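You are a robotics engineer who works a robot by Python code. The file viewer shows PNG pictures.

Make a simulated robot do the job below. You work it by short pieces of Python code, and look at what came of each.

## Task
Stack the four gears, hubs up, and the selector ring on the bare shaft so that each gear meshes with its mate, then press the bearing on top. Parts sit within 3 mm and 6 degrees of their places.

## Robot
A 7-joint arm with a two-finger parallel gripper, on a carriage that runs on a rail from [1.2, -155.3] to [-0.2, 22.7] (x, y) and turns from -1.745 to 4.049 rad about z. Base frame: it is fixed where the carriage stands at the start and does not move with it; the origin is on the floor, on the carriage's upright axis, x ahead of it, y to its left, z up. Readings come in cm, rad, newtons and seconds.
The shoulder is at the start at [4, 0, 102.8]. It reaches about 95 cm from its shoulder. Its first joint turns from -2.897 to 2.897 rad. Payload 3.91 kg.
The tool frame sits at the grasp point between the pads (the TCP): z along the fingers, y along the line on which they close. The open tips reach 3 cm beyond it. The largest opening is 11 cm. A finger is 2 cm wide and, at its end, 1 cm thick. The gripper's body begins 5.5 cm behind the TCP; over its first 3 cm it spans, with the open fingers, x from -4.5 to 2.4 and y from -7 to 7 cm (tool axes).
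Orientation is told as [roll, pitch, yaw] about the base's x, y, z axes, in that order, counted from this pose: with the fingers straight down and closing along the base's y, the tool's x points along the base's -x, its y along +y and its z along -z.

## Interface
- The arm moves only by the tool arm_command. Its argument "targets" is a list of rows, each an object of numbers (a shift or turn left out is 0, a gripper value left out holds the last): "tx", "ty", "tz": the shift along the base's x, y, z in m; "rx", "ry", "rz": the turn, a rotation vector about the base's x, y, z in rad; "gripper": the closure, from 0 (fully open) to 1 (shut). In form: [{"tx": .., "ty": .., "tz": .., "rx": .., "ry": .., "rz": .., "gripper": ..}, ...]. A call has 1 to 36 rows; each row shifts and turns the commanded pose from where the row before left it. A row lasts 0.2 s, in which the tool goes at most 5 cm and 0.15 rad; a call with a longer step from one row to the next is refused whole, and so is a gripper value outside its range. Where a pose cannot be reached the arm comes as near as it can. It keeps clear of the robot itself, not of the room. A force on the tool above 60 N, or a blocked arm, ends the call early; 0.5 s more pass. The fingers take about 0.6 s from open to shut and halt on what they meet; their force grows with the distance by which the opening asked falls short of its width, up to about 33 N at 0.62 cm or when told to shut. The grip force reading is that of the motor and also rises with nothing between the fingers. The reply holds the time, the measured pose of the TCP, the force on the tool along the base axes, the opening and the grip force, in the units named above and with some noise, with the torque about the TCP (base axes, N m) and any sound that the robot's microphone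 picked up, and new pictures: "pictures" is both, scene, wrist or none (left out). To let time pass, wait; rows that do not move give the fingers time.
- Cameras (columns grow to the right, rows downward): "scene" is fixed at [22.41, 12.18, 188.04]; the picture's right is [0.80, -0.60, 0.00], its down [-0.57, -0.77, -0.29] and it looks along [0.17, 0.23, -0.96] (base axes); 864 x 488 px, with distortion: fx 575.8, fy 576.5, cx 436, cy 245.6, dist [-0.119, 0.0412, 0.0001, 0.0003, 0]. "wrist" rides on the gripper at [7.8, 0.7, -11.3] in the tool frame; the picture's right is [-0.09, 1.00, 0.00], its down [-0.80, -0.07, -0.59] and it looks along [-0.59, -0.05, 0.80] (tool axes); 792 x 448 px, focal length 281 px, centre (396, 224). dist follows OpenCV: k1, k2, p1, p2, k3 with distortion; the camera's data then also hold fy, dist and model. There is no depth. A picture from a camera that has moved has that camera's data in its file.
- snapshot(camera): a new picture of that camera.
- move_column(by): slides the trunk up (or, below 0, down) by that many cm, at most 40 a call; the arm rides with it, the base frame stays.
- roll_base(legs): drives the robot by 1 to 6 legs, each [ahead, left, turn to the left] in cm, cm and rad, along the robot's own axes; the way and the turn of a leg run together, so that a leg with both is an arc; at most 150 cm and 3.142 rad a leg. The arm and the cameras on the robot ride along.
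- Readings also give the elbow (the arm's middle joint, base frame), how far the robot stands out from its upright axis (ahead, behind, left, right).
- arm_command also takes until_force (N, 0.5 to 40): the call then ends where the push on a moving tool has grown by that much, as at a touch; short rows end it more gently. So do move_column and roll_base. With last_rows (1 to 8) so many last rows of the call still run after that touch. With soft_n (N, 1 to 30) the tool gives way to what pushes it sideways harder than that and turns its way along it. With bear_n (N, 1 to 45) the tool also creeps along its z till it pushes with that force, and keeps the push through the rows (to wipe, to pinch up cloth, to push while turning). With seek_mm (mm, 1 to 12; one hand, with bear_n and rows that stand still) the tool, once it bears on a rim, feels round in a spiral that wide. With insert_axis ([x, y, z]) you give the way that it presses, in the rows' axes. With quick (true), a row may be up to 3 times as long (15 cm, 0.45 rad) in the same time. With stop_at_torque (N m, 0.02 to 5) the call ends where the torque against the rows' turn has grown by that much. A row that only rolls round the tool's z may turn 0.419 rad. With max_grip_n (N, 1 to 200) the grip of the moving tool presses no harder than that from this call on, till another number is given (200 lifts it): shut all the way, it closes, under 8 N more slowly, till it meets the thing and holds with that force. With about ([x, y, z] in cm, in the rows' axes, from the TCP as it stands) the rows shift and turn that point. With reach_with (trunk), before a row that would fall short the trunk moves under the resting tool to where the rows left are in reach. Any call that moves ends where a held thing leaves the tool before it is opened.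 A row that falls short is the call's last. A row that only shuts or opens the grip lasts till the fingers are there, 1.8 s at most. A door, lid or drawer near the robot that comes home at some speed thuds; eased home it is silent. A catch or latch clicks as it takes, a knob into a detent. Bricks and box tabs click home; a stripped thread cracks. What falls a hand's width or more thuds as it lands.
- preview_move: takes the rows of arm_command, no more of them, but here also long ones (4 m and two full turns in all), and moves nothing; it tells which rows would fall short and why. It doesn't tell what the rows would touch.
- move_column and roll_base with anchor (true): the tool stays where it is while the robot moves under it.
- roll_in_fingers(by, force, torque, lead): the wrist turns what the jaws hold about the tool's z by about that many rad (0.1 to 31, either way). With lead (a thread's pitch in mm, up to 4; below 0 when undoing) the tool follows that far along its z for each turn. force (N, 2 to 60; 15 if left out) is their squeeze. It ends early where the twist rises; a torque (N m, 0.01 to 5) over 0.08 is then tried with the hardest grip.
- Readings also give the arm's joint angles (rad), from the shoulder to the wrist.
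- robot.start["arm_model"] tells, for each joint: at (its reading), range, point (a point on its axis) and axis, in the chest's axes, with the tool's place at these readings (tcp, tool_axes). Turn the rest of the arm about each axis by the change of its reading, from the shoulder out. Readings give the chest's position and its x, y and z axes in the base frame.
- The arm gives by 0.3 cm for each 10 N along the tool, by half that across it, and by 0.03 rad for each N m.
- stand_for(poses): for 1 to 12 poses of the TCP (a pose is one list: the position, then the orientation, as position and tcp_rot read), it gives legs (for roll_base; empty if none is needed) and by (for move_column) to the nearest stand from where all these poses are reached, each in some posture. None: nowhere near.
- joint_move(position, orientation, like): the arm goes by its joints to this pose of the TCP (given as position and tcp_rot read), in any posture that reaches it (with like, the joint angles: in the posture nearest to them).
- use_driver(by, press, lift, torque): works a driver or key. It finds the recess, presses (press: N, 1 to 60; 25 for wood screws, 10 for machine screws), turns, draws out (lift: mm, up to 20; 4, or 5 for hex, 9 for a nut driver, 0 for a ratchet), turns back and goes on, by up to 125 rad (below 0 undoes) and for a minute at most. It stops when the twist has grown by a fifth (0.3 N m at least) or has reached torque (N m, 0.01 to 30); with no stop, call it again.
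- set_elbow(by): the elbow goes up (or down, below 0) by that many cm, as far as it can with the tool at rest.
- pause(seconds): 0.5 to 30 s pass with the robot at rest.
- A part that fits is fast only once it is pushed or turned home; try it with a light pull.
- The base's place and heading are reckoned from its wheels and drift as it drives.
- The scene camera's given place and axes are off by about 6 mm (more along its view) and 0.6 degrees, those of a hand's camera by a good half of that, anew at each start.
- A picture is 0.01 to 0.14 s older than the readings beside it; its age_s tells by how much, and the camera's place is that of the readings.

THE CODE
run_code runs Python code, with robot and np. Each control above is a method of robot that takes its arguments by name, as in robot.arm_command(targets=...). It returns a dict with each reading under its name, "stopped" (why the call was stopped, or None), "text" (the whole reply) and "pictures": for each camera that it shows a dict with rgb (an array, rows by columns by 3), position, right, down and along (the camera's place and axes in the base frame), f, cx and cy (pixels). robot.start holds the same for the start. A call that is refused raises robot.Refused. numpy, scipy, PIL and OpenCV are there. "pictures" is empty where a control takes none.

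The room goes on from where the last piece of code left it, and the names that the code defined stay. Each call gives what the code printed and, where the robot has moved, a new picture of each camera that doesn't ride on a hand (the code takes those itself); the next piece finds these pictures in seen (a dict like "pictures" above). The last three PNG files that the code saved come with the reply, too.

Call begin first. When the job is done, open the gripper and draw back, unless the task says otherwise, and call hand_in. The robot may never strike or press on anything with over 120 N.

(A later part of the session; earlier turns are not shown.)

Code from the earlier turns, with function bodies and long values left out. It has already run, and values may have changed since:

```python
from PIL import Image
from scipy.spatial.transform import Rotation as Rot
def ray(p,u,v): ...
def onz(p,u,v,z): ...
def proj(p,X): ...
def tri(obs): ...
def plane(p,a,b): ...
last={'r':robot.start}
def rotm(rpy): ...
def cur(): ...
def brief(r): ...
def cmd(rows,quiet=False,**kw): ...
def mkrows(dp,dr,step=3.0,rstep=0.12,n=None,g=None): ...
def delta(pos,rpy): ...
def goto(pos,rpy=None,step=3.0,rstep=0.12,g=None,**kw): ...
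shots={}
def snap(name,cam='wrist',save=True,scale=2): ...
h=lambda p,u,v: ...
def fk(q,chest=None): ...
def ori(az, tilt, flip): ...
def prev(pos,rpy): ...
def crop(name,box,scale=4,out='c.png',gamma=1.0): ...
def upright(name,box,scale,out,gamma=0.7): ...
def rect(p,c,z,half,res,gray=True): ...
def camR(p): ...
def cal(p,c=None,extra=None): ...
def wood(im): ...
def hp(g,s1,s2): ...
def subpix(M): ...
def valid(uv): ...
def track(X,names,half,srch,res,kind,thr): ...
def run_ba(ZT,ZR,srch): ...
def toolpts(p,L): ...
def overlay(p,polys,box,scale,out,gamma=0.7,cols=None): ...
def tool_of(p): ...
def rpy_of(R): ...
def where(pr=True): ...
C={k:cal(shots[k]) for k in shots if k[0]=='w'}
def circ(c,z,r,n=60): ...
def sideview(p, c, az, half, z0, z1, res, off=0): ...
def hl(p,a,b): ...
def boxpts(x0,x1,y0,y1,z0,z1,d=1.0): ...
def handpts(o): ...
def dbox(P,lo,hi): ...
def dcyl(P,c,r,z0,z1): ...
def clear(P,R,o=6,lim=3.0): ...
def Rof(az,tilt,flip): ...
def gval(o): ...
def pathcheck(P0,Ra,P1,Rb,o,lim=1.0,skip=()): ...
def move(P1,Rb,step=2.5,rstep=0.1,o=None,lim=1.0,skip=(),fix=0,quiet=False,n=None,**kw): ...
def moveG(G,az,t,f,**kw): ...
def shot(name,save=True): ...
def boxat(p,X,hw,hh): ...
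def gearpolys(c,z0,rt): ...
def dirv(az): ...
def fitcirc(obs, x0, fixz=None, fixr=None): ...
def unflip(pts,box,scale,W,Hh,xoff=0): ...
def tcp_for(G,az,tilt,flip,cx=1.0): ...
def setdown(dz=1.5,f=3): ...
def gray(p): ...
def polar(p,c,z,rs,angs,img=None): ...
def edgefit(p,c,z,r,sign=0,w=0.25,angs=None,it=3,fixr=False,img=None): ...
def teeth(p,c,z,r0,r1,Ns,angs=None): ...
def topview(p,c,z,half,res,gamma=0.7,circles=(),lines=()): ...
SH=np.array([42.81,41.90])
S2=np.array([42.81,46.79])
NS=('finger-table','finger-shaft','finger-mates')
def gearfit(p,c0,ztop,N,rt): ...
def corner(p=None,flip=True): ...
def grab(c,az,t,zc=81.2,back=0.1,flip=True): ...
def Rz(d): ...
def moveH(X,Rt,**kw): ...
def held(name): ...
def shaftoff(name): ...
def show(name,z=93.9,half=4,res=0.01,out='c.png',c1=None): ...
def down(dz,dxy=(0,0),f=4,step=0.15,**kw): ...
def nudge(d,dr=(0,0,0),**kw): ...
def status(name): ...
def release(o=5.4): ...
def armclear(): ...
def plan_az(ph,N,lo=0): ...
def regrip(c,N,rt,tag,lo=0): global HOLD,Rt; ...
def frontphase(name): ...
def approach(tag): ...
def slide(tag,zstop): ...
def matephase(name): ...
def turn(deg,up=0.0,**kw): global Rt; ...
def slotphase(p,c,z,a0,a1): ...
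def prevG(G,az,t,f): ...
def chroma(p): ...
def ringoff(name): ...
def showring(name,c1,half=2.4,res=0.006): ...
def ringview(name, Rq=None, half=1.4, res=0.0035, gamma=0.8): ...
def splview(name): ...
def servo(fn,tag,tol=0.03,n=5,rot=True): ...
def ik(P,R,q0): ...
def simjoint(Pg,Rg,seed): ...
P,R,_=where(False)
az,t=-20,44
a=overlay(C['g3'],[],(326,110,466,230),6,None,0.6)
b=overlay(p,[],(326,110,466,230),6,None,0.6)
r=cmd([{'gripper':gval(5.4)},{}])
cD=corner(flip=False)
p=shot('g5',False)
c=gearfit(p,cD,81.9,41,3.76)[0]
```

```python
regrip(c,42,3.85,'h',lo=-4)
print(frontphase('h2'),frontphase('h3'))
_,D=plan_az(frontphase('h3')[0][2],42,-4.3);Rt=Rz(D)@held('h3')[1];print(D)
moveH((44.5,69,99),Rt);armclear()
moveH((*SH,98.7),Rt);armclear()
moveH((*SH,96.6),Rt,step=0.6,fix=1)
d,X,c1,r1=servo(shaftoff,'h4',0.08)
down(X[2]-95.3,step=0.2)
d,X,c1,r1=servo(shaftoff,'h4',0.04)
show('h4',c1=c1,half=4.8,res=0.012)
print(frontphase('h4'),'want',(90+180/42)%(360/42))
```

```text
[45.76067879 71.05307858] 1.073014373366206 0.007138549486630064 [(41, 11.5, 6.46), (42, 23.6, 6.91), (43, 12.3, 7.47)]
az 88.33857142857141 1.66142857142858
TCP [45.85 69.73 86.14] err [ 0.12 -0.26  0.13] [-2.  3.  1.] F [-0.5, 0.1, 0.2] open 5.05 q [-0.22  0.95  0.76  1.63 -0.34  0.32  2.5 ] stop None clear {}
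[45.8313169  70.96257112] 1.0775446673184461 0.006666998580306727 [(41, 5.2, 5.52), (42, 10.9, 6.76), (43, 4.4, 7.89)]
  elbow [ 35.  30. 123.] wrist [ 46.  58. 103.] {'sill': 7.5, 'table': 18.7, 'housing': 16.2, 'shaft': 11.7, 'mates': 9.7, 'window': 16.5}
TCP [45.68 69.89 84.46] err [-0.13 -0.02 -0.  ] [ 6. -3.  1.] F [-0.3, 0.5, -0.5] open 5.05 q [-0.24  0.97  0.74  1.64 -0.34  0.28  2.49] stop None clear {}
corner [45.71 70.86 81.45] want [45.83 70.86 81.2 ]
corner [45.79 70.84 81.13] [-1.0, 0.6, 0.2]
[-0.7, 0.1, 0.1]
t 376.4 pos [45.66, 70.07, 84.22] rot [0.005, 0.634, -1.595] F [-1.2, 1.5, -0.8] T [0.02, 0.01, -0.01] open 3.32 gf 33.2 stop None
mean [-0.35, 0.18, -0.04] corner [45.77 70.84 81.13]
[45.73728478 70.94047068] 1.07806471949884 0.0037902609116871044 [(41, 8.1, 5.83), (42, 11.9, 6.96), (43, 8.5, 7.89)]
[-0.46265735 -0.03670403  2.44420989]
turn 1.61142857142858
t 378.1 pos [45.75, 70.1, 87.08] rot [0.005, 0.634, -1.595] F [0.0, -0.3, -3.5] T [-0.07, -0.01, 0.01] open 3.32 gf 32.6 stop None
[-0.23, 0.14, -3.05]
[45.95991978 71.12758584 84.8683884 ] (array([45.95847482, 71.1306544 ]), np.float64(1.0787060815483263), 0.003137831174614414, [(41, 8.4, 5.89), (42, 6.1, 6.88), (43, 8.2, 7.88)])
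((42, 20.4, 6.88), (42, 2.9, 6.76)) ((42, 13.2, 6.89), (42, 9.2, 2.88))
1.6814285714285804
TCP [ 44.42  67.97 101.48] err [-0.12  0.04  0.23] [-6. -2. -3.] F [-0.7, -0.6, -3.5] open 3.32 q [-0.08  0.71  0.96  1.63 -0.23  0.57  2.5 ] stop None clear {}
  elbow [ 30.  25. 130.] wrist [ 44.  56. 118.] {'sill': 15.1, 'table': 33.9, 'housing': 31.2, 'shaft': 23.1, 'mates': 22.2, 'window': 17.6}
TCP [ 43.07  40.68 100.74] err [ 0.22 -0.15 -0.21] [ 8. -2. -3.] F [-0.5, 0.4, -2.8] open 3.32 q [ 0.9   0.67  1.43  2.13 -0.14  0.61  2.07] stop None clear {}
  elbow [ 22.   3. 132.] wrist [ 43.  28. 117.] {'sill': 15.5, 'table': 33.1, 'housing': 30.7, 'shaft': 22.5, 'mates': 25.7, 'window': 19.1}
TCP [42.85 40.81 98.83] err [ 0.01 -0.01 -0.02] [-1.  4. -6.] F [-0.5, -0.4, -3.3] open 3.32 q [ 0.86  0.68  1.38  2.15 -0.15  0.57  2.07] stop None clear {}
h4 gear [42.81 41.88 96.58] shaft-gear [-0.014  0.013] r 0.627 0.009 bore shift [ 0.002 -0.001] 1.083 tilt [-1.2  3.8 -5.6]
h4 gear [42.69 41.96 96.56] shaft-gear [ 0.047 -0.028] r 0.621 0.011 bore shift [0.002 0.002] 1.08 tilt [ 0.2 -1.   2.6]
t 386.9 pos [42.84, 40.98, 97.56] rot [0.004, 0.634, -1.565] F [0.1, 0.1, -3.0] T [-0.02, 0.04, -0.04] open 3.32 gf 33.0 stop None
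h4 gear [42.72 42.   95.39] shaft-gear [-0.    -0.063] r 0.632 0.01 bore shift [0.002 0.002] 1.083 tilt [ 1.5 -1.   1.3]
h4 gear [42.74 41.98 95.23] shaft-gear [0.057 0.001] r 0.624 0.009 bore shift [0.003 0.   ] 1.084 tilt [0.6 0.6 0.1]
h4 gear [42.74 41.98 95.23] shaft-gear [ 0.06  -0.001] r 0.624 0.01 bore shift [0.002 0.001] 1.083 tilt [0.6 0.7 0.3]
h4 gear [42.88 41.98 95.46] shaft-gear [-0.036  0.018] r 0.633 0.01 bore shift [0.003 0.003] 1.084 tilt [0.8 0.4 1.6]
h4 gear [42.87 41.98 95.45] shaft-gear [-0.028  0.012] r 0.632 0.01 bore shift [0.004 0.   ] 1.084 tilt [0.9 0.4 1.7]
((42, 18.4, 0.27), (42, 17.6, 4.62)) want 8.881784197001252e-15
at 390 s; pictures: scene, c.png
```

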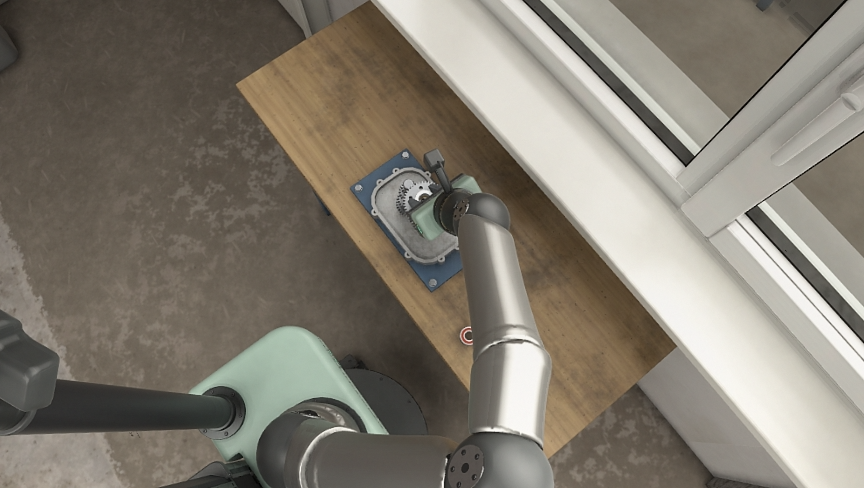

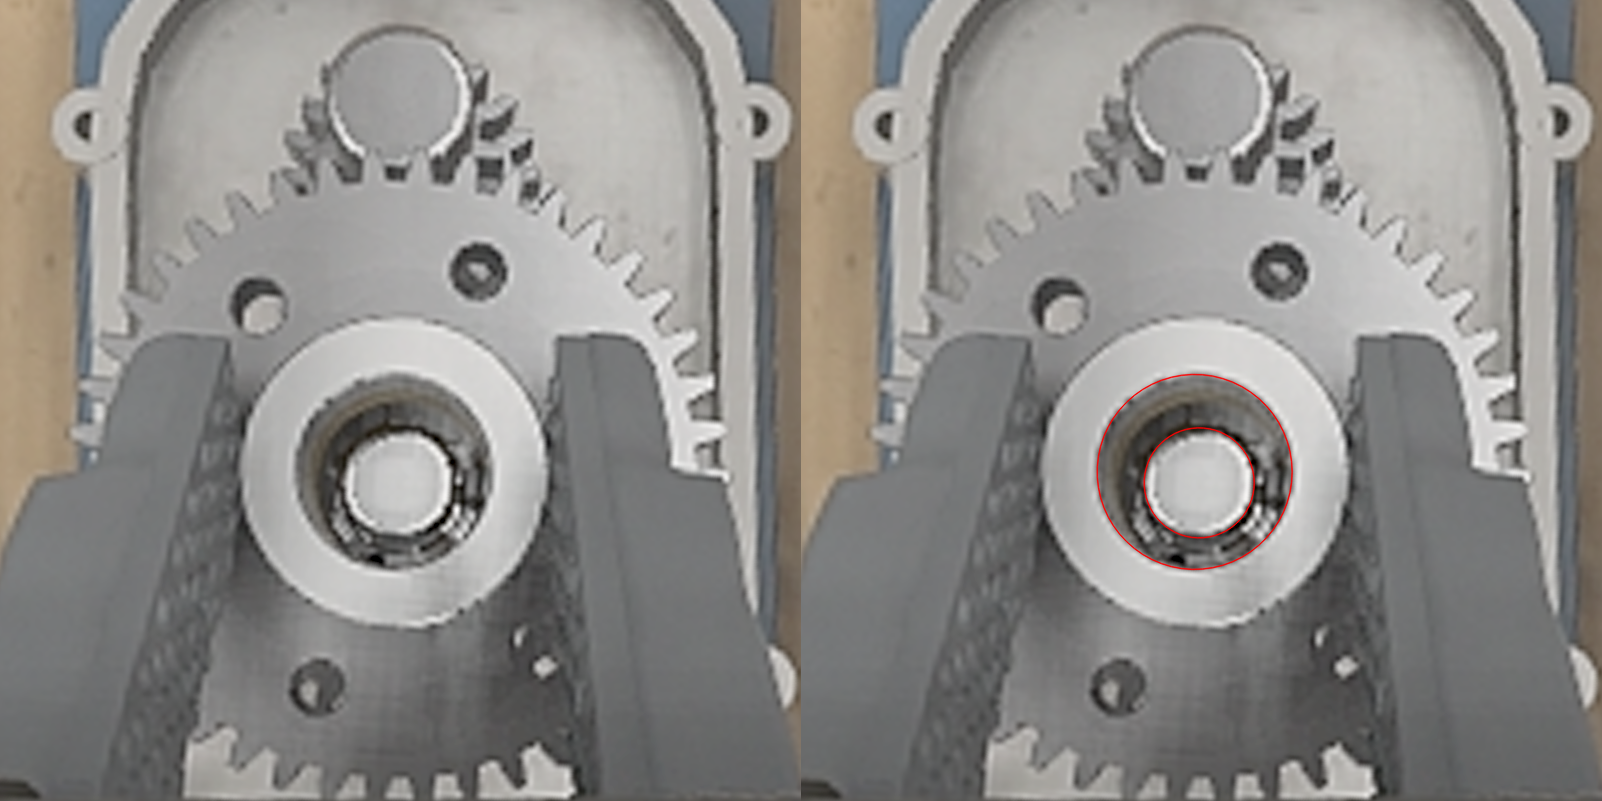

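```python
r=down(1.55,(-0.01,-0.01),step=0.08,f=3.5)
X,F=status('h5');d,X,c1,r1=shaftoff('h5');print(frontphase('h5'))
Image.fromarray(np.hstack([topview(C['h5'],(42.8,45.6),91.6,2.4,0.006,.8),topview(C['h5'],(42.8,43),91.6,4.8,0.012,0.8)])).save('c.png')
```

```text
t 394.2 pos [42.71, 40.93, 95.9] rot [0.004, 0.633, -1.566] F [-0.6, -0.3, -3.7] T [-0.04, -0.03, 0.01] open 3.32 gf 32.6 stop None
h5 top [42.77 41.88 93.72] F [-0.68, -0.22, -3.13] T [-0.03, 0.0, -0.02] bore shift [0.004 0.002] tilt [-0.2 -1.   0.6]
h5 gear [42.77 41.88 93.72] shaft-gear [-0.016 -0.033] r 0.634 0.012 bore shift [0.004 0.003] 1.085 tilt [-0.2 -1.   0.6]
((42, 24.2, 0.24), (42, 19.4, 4.62))
at 395 s; pictures: scene, c.png
```

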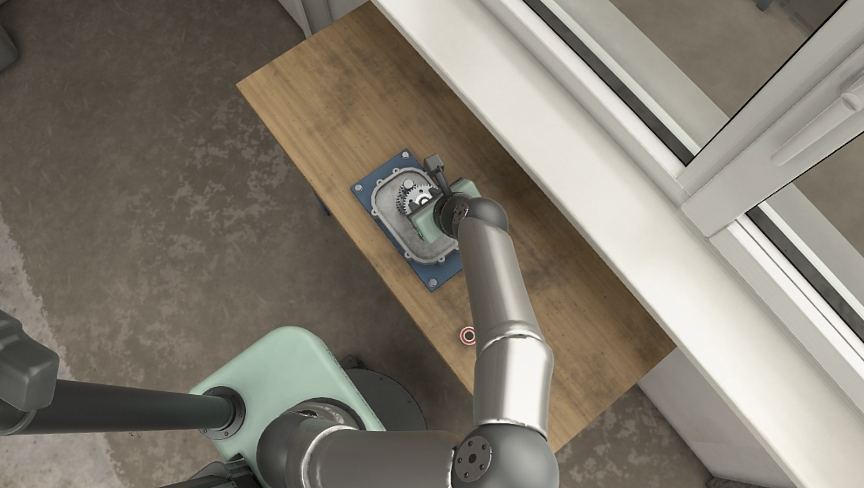

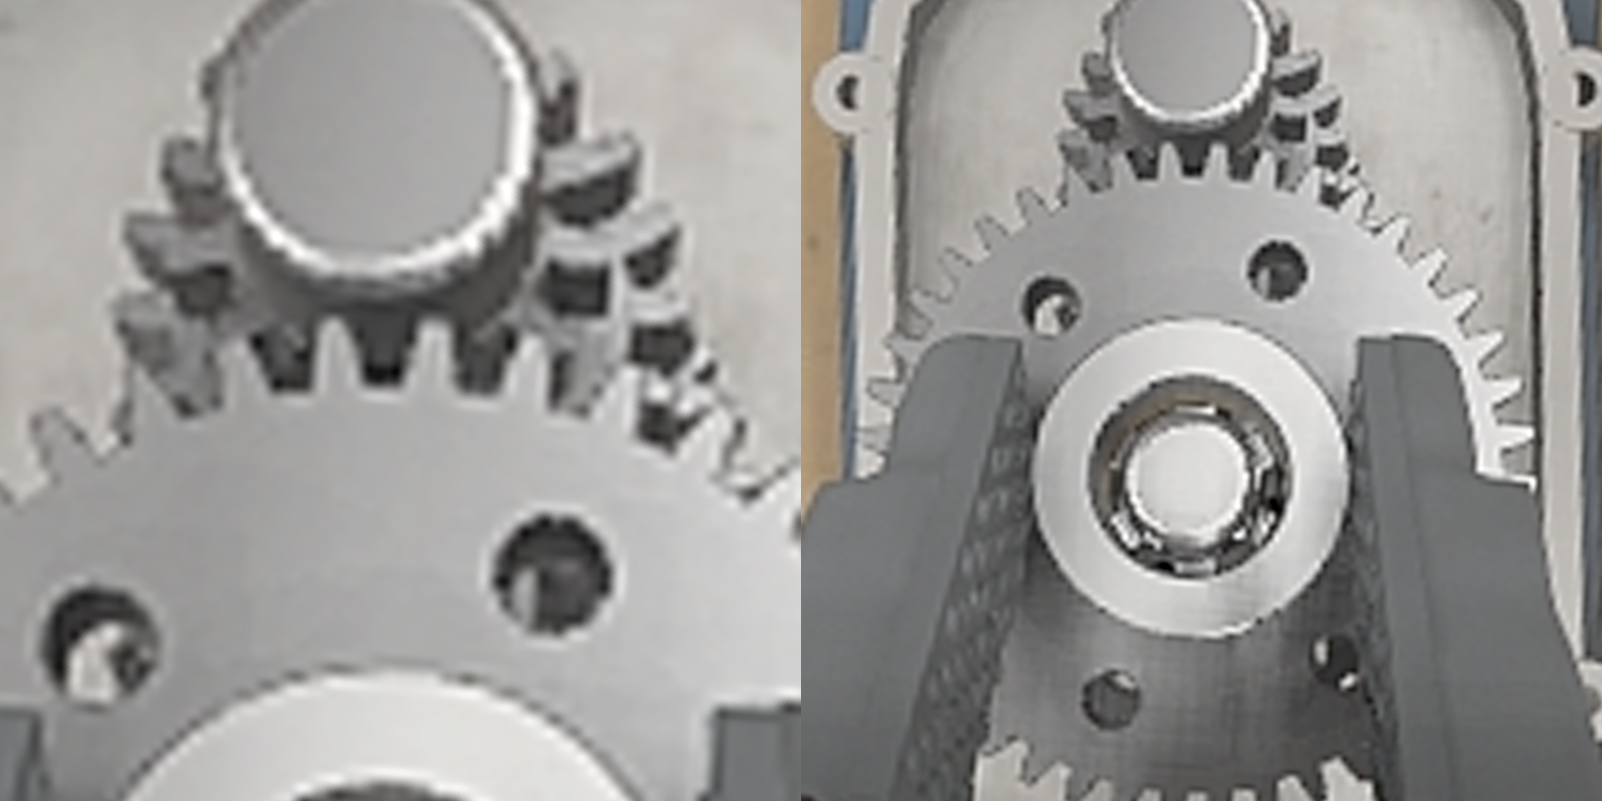

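```python
r=down(1.8,step=0.1,f=4.5)
X,F=status('h6');print(frontphase('h6'))
Image.fromarray(np.hstack([topview(C['h6'],(42.8,45.6),91.55,2.4,0.006,.8),topview(C['h6'],(42.8,43),91.55,4.8,0.012,0.8)])).save('c.png')
```

```text
t 398.6 pos [42.75, 40.9, 94.75] rot [0.004, 0.633, -1.566] F [0.3, -0.3, -2.9] T [-0.07, 0.01, 0.0] open 3.32 gf 33.0 stop stopped in row 16: the force on the tool changed by as much as was asked; the commanded pose now lies on the row's line, as far along as the tool got
h6 top [42.8  41.96 92.5 ] F [-0.69, 0.3, -3.71] T [-0.02, 0.05, 0.05] bore shift [-0.003  0.006] tilt [1.6 1.7 1.5]
((42, 17.1, 0.3), (42, 14.5, 4.79))
at 399 s; pictures: scene, c.png
```

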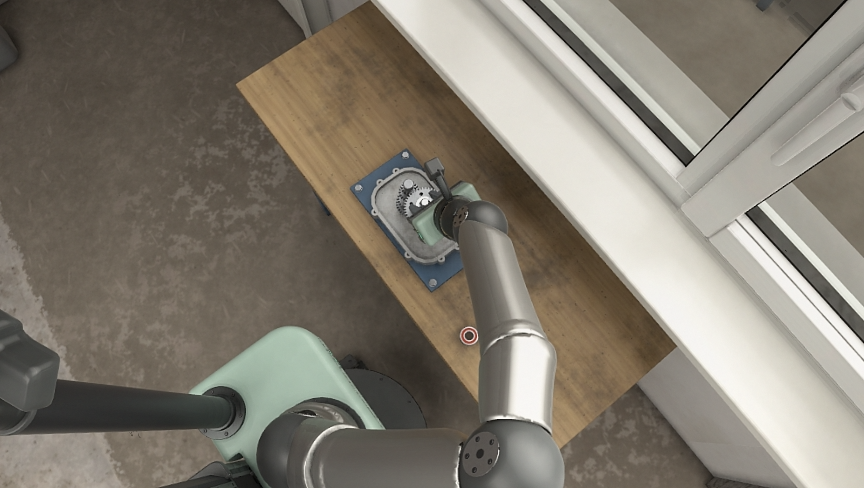

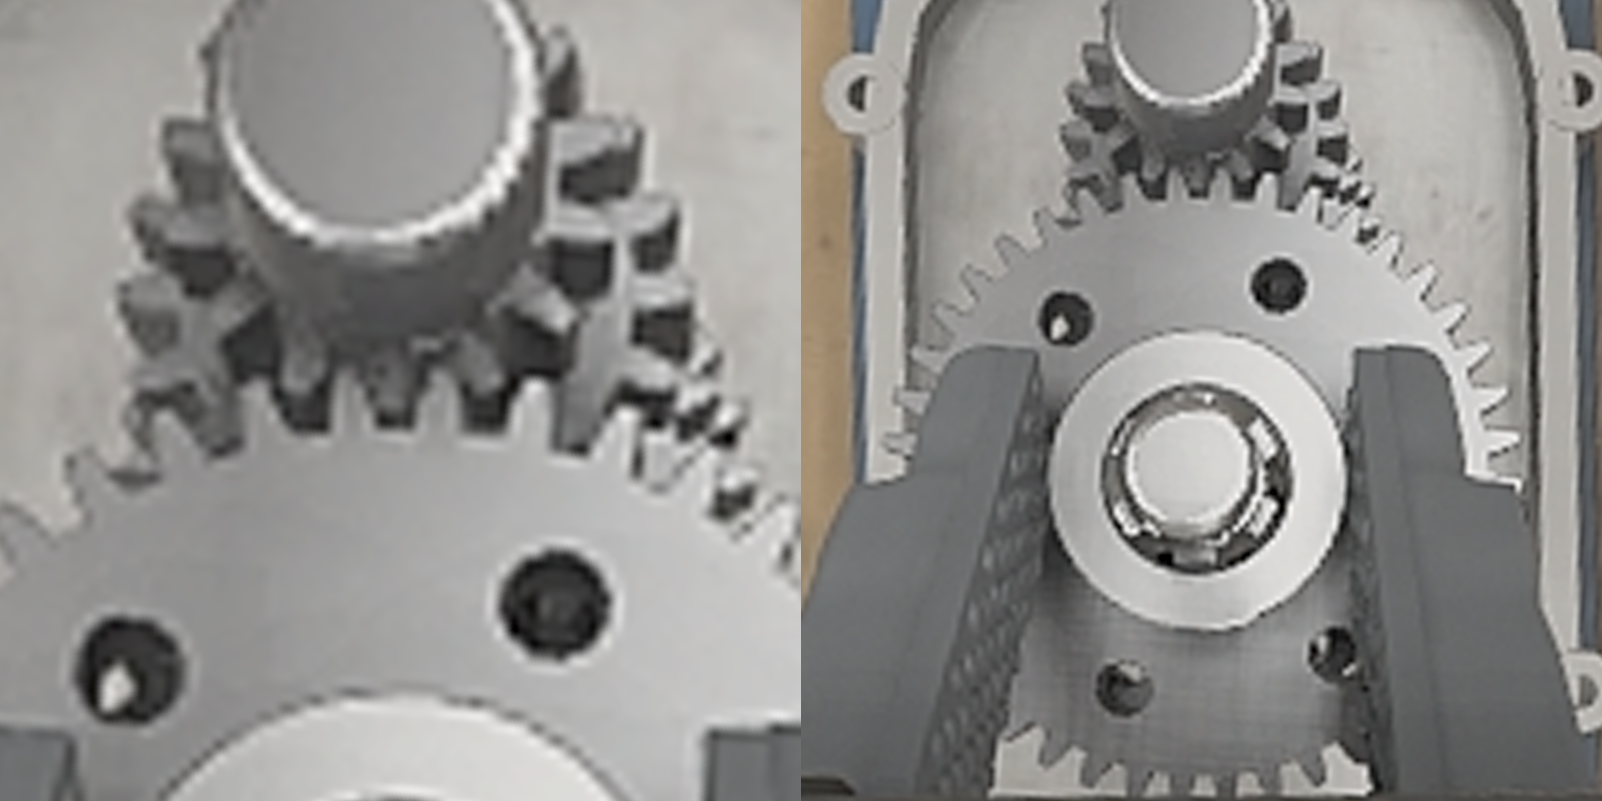

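```python
r=cmd(mkrows([0,0,-0.12],[0,0,0],n=2)+[{},{},{}]);print(r.get('mean force'));where()
release()
STACK=[(2.9,86.0),(3.35,89.6),(3.87,91.6),(1.75,92.6)]
P,R,_=where(False)
move(P+[0,-1,3],R,skip=NS)
moveG((38,21,97),90,36,True);armclear()
moveG((36.3,20,86),90,36,True);armclear()
p=shot('k1',False)
cK,rK,e=edgefit(p,(36.3,20.0),81.1,1.72,-1,w=0.4);print(cK,rK,e,edgefit(p,cK,81.1,0.8,+1,w=0.2))
Image.fromarray(topview(p,cK,81.1,3.2,0.008,1.0)).save('c.png')
```

```text
t 400.3 pos [42.79, 40.89, 94.74] rot [0.003, 0.635, -1.565] F [0.0, 0.0, -1.1] T [0.0, 0.0, -0.02] open 3.32 gf 32.8 stop None
[-0.42, -0.31, -0.65]
  camTCP [42.88 40.82 94.71] [ 0.0037  0.6353 -1.5644]
t 401.3 pos [42.72, 40.96, 94.56] rot [0.003, 0.635, -1.565] F [0.3, 0.0, 0.1] T [0.01, -0.01, 0.02] open 5.42 gf 0.1 stop None
t 402.6 pos [42.82, 40.35, 95.81] rot [0.004, 0.635, -1.564] F [-0.3, 0.2, -0.1] T [-0.01, 0.01, -0.03] open 5.42 gf 0.0 stop None
TCP [ 42.82  36.22 101.05] err [-0.03 -0.11  0.1 ] [ 1. -1. -2.] F [-1.4, -0.3, -0.3] open 5.42 q [ 1.04  0.68  1.48  2.15 -0.13  0.68  1.98] stop None clear {}
TCP [ 42.95  35.25 103.82] err [ 0.13  0.02 -0.23] [-2. -0.  2.] F [0.2, -0.8, -0.3] open 5.42 q [ 1.12  0.66  1.56  2.12 -0.1   0.76  1.99] stop None clear {}
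TCP [ 37.74  20.13 100.35] err [-0.26  0.08  0.34] [ 0. -1.  4.] F [0.4, 0.0, 0.0] open 5.42 q [ 1.58  0.8   1.62  2.26 -0.21  0.9   1.75] stop None clear {}
  elbow [  7.  -7. 130.] wrist [ 38.   8. 117.] {'sill': 19.5, 'table': 32.8, 'housing': 37.7, 'shaft': 35.5, 'mates': 40.9, 'window': 24.5}
TCP [36.44 18.98 88.86] err [ 0.14 -0.07 -0.15] [ 4. -0. -5.] F [-0.4, -0.6, -0.6] open 5.42 q [ 1.44  0.9   1.29  2.37 -0.39  0.66  1.68] stop None clear {}
  elbow [ 11. -10. 126.] wrist [ 36.   7. 105.] {'sill': 16.9, 'table': 21.3, 'housing': 29.3, 'shaft': 30.6, 'mates': 37.3, 'window': 25.9}
[36.23906682 19.93727246] 1.7189672066344155 0.0065365466492997015 (array([36.23555783, 19.94526916]), np.float64(0.838412370844267), 0.010006370178628043)
at 408 s; pictures: scene, c.png
```

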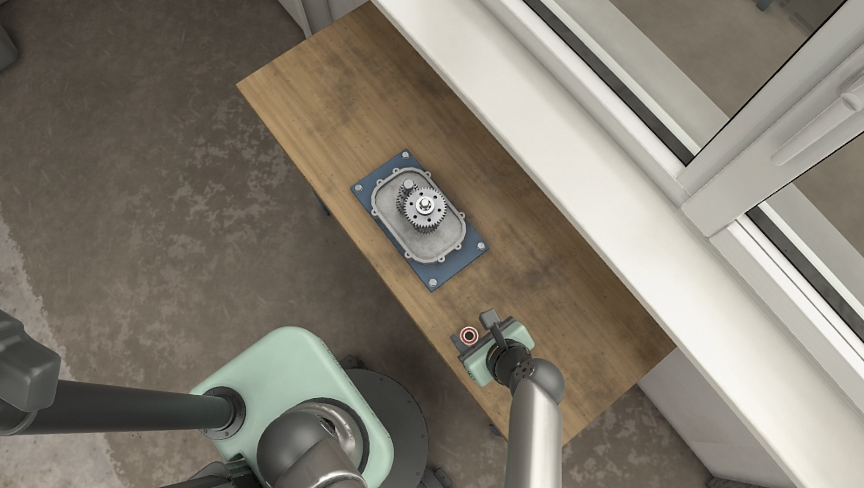

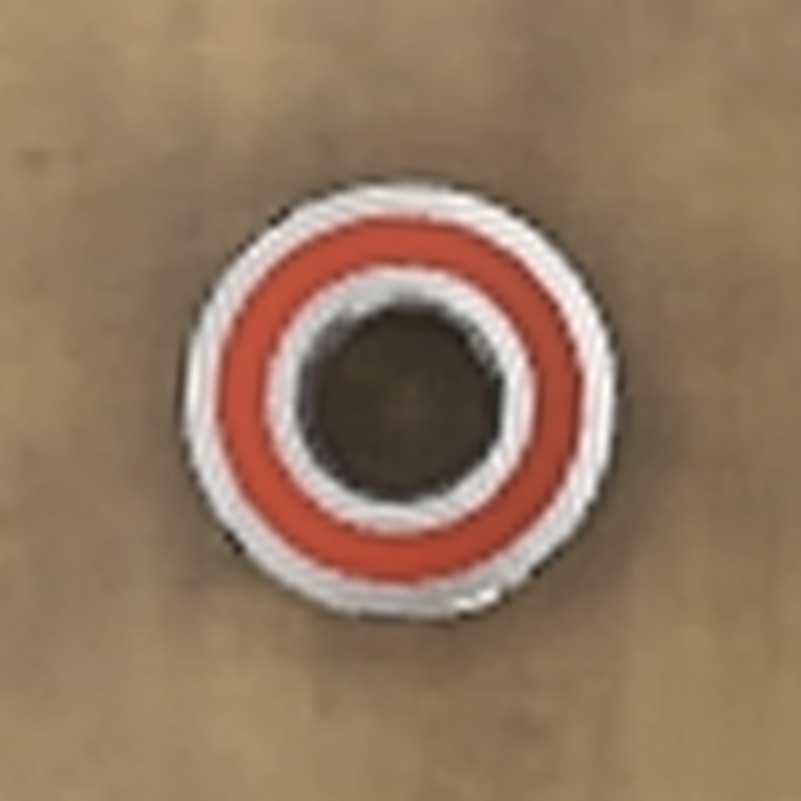

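```python
r=robot.set_elbow(by=9);last['r']=r;print(r['joint angles']);armclear()
def bearfit(p,c,z): return edgefit(p,c,z,1.46,-1,w=0.18,img=chroma(p))
moveG(np.r_[cK,82.0]-0.08*dirv(90),90,36,True,skip=NS,step=1,fix=1,o=5.2)
p=shot('k2',False);cK,rK,e=bearfit(p,cK,81.1);print(cK,rK,e)
grab(cK,90,36,zc=80.22,back=0.08)
p=shot('k3',False);c,rK,e=bearfit(p,cK,81.1);print(c,rK,e)
P,R=tool_of(shots['k3']);HOLD=dict(top=R.T@(np.r_[c,81.1]-P),R=R.copy());print(HOLD['top']);Rt=R.copy()
r=cmd(mkrows([0,0,3],[0,0,0],n=5)+[{},{},{}]);print(r.get('mean force'))
p=shot('k4',False);X,R=held('k4');print(X,bearfit(p,X,X[2]))
Image.fromarray(np.hstack([topview(C['k3'],c,81.1,3.2,0.008),topview(p,X,X[2],3.2,0.008)])).save('c.png')
```

```text
[1.14, 0.529, 0.86, 2.368, 0.349, 0.644, 0.962]
  elbow [ 15.   2. 134.] wrist [ 36.   7. 105.] {'sill': 16.8, 'table': 21.3, 'housing': 29.2, 'shaft': 30.5, 'mates': 37.2, 'window': 25.7}
TCP [36.2  18.79 84.9 ] err [-0.04 -0.11 -0.12] [-9. -1. -6.] F [0.6, -0.3, 0.2] open 5.23 q [1.08 0.63 0.78 2.38 0.3  0.53 0.95] stop None clear {}
[36.1908861  19.94617651] 1.4535875590737473 0.00469075604647351
TCP [36.19 18.82 83.55] err [ 0.   -0.09  0.07] [3. 0. 3.] F [-0.6, -0.7, -0.4] open 5.23 q [1.06 0.68 0.76 2.37 0.29 0.51 0.93] stop None clear {}
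corner [36.19 19.79 80.54] want [36.19 19.87 80.22]
corner [36.18 20.01 80.24] [-0.3, -0.9, -1.1]
[0.3, 0.1, -0.1]
t 415.2 pos [35.93, 19.2, 83.3] rot [0.001, 0.632, -1.566] F [-0.4, 0.3, -0.7] T [0.0, 0.01, 0.0] open 3.31 gf 33.0 stop None
mean [-0.05, -0.06, -0.08] corner [36.18 20.02 80.23]
[36.14912799 20.00865655] 1.4630901599994968 0.004725502697353612
[-0.49629967 -0.02583483  2.29270827]
t 416.9 pos [36.17, 19.04, 86.16] rot [0.001, 0.632, -1.566] F [-0.8, 0.4, -0.5] T [0.0, -0.02, 0.02] open 3.31 gf 32.7 stop None
[-0.14, -0.27, -0.09]
[36.27243134 19.98524954 84.11957168] (array([36.27285907, 19.98532344]), np.float64(1.4641109628222573), 0.004587839598960031)
at 417 s; pictures: scene, c.png
```

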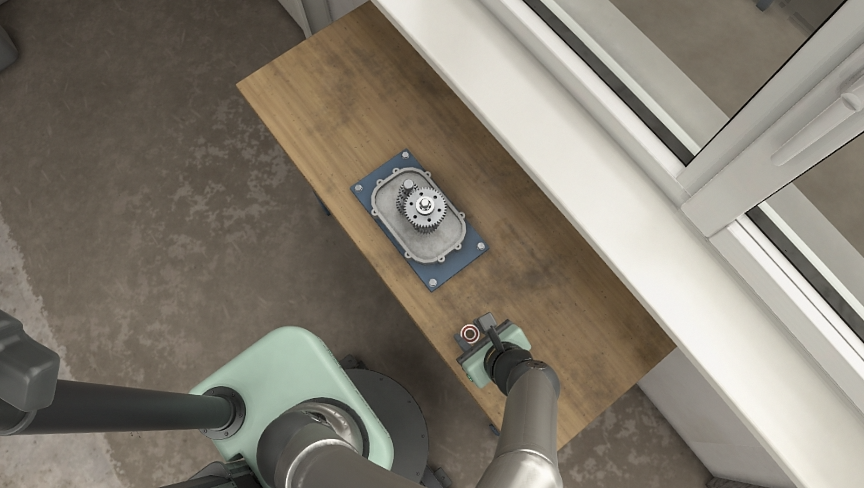

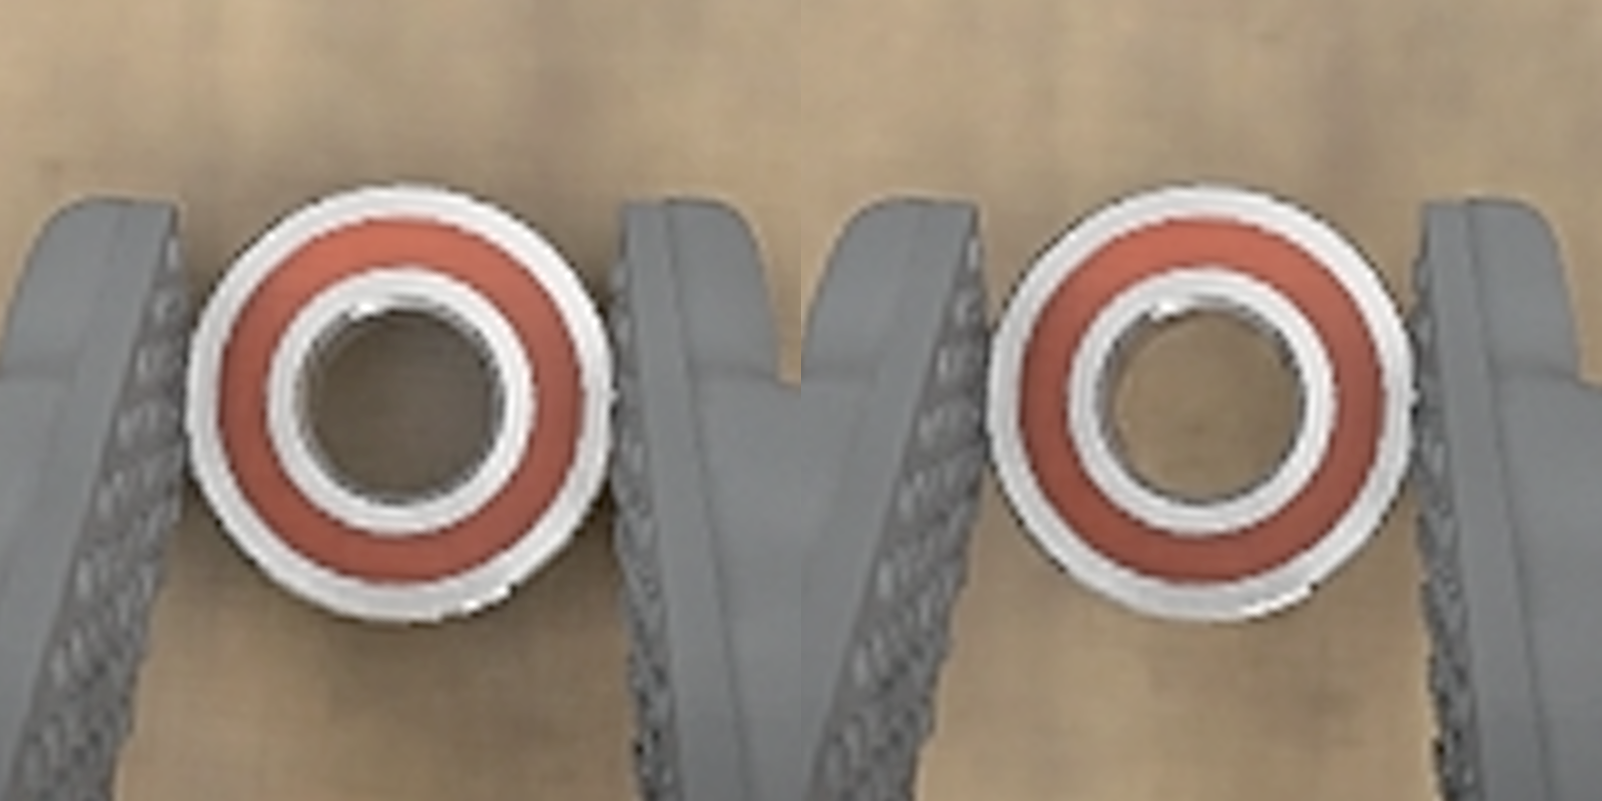

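```python
def bearoff(name):
    p=shot(name,False);X,R=held(name)
    cb,rb,eb=bearfit(p,X,X[2])
    c2,r2,e2=edgefit(p,S2,92.95,0.86,-1);g=c2-S2+SH
    c1,r1,e=edgefit(p,g,93.9,0.63,-1,w=0.08,fixr=True);c1,r1,e=edgefit(p,c1,93.9,0.63,-1,w=0.06,it=1)
    print(name,'top',X.round(2),'shaft-bearing',(c1-cb).round(3),'r',round(r1,3),round(e,3),'by S2',(g-cb).round(3),'shift',(cb-X[:2]).round(3),round(rb,3),'tilt',(Rot.from_matrix(R@Rt.T).as_rotvec()*1000).round(1))
    return c1-cb,X,c1,r1
def showb(name,c1):
    p=C[name];X,R=held(name)
    Image.fromarray(np.hstack([topview(p,X,X[2],2.4,0.006,1.0),topview(p,X,X[2],2.4,0.006,1.0,circles=[circ(c1,93.9,.63),circ(X,X[2],1.46)])])).save('c.png')
moveH((38,24,97.5),Rt);armclear()
moveH((*SH,97.5),Rt);armclear()
moveH((*SH,95.6),Rt,step=0.6,fix=1)
d,X,c1,r1=bearoff('k5');showb('k5',c1)
```

```text
TCP [37.97 22.97 99.9 ] err [-0.06 -0.07  0.26] [-1.  0. -0.] F [0.6, 0.2, 0.3] open 3.31 q [1.22 0.21 1.04 2.29 0.55 0.95 1.02] stop None clear {}
  elbow [ 10.  12. 140.] wrist [ 38.  11. 116.] {'sill': 18.9, 'table': 32.3, 'housing': 35.7, 'shaft': 32.9, 'mates': 38.1, 'window': 24.1}
TCP [42.98 41.15 99.28] err [ 0.14  0.21 -0.36] [ 1. -0.  1.] F [-0.3, 0.7, -0.7] open 3.31 q [0.63 0.38 1.   2.15 0.49 0.64 1.5 ] stop None clear {}
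  elbow [ 19.  13. 138.] wrist [ 43.  29. 116.] {'sill': 14.8, 'table': 31.9, 'housing': 29.5, 'shaft': 21.1, 'mates': 24.4, 'window': 19.3}
TCP [42.89 40.95 97.76] err [0.05 0.01 0.02] [-1. -1.  1.] F [0.2, -0.2, -1.3] open 3.31 q [0.63 0.42 1.   2.16 0.46 0.59 1.5 ] stop None clear {}
k5 top [42.86 41.91 95.62] shaft-bearing [-0.02   0.075] r 0.632 0.009 by S2 [-0.034  0.069] shift [ 0.001 -0.003] 1.465 tilt [-0.8 -1.5  1.5]
at 422 s; pictures: scene, c.png
```

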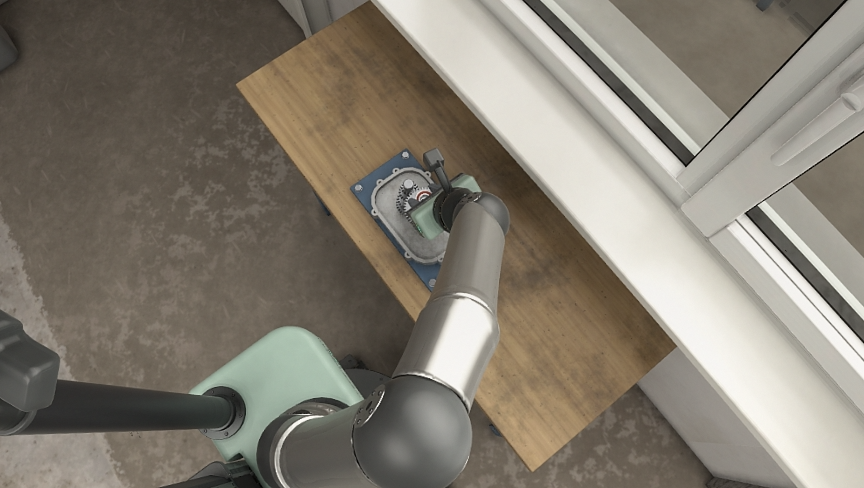

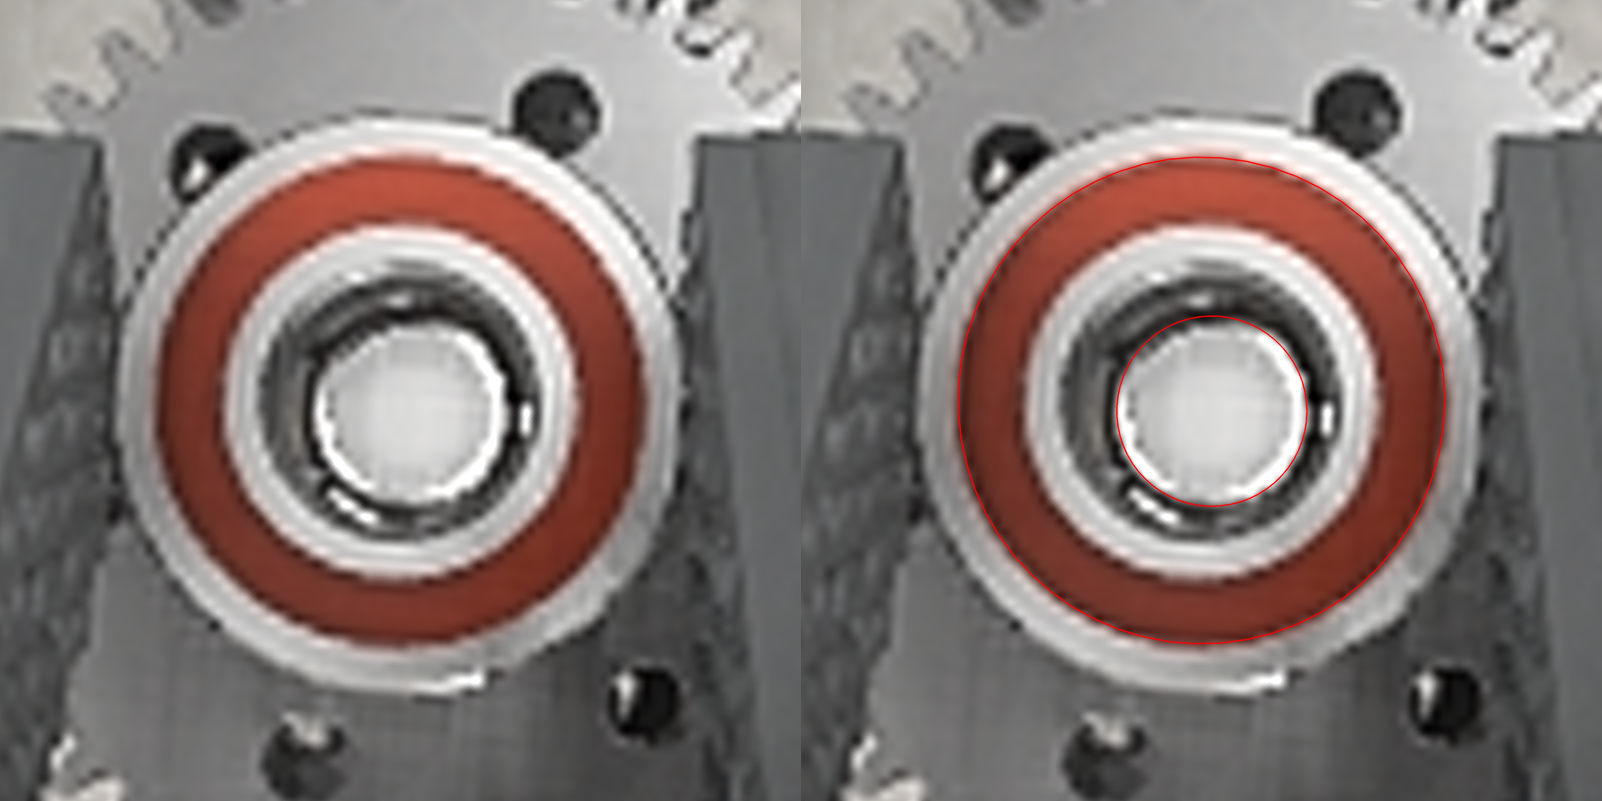

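```python
r=down(0.3,d*0.8,step=0.1,f=3)
d,X,c1,r1=servo(bearoff,'k6',0.03,n=6)
r=down(1.6,step=0.06,f=6)
r=cmd([{},{},{}]);print(r.get('mean force'))
d,X,c1,r1=bearoff('k7');showb('k7',c1)
```

```text
t 423.5 pos [42.57, 41.07, 97.31] rot [0.001, 0.632, -1.566] F [0.3, -0.6, -0.9] T [-0.02, 0.0, 0.01] open 3.31 gf 32.6 stop None
k6 top [42.71 41.92 95.32] shaft-bearing [ 0.057 -0.027] r 0.628 0.009 by S2 [ 0.04  -0.034] shift [ 0.002 -0.005] 1.464 tilt [ 0.1 -0.5  0.1]
k6 top [42.87 42.   95.29] shaft-bearing [-0.071 -0.06 ] r 0.628 0.01 by S2 [-0.098 -0.056] shift [ 0.001 -0.004] 1.464 tilt [ 0.1 -1.   1.9]
k6 top [42.85 41.83 95.3 ] shaft-bearing [-0.018  0.018] r 0.628 0.008 by S2 [-0.031  0.014] shift [ 0.001 -0.003] 1.465 tilt [-1.3 -0.8  1. ]
t 430.6 pos [42.62, 41.0, 95.76] rot [0.002, 0.632, -1.566] F [0.4, 0.2, 4.8] T [0.01, 0.01, 0.0] open 3.32 gf 33.2 stop None
t 431.3 pos [42.62, 40.99, 95.76] rot [0.002, 0.632, -1.566] F [0.1, 0.8, 4.0] T [-0.03, -0.02, 0.04] open 3.32 gf 33.3 stop None
[0.07, 0.37, 3.43]
k7 top [42.75 41.85 93.74] shaft-bearing [0.002 0.004] r 0.634 0.01 by S2 [-0.025 -0.008] shift [ 0.001 -0.004] 1.467 tilt [0.3 0.5 0.8]
at 431 s; pictures: scene, c.png
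```

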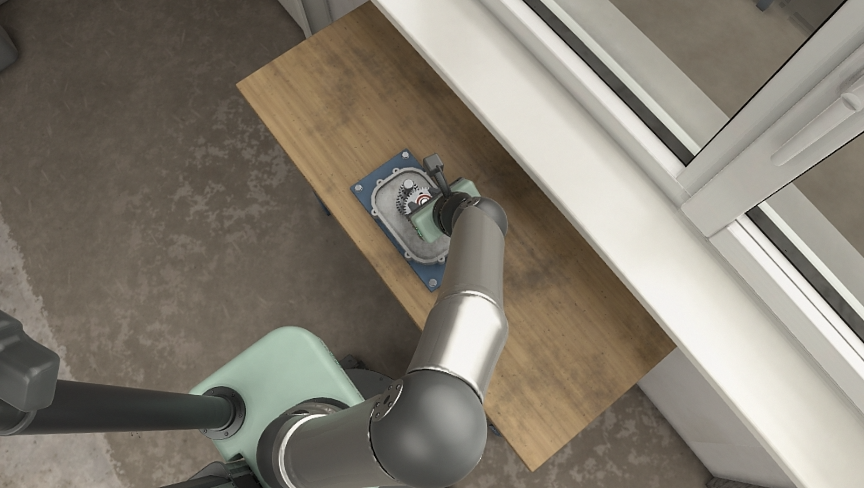

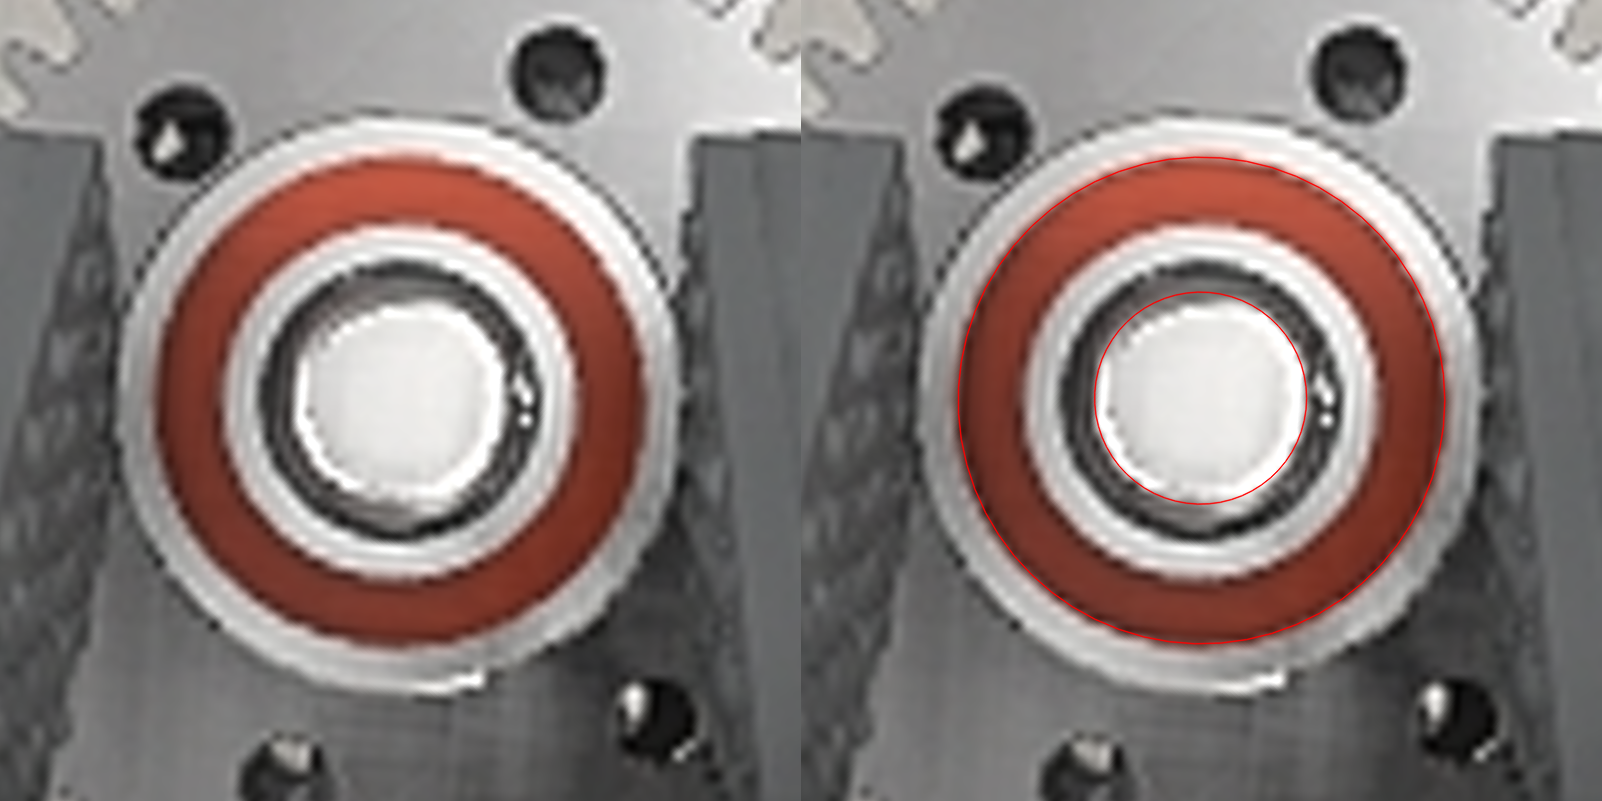

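```python
for i in range(6):
    r=cmd(mkrows([0,0,-0.1],[0,0,0],n=1)+[{},{},{}],quiet=True)
    p=shot('k8',False);X,R=held('k8');cb,rb,eb=bearfit(p,X,X[2])
    print(X.round(2),r.get('mean force'),r['ft_torque'],(cb-X[:2]).round(3),round(rb,3),r['stopped'],[l for l in r['text'].split('\n') if 'sound' in l or 'click' in l])
    if r['mean force'][2]>20 or r['stopped']: break
d,X,c1,r1=bearoff('k8');showb('k8',c1)
```

```text
[42.76 41.85 93.74] [-0.39, 0.49, 6.96] [0.01, -0.01, 0.0] [ 0.    -0.003] 1.465 None []
[42.88 42.04 93.75] [1.26, 2.45, 9.41] [0.11, -0.08, 0.05] [ 0.002 -0.002] 1.465 None []
[42.88 42.04 93.75] [-0.98, 0.23, 12.4] [0.12, 0.02, 0.08] [ 0.    -0.002] 1.465 None []
[42.88 42.04 93.75] [-0.91, 0.72, 15.31] [0.12, 0.01, 0.04] [-0.    -0.003] 1.467 None []
[42.85 41.95 93.74] [-1.44, 0.71, 17.93] [0.14, 0.02, 0.09] [-0.001 -0.001] 1.466 None []
[42.85 41.94 93.69] [-1.2, 0.72, 19.42] [0.24, 0.05, 0.09] [-0.003  0.006] 1.47 None []
k8 top [42.85 41.94 93.69] shaft-bearing [ 0.008 -0.008] r 0.633 0.009 by S2 [-0.018 -0.018] shift [-0.003  0.005] 1.47 tilt [ 8.7 -2.9  4.1]
at 437 s; pictures: scene, c.png
```

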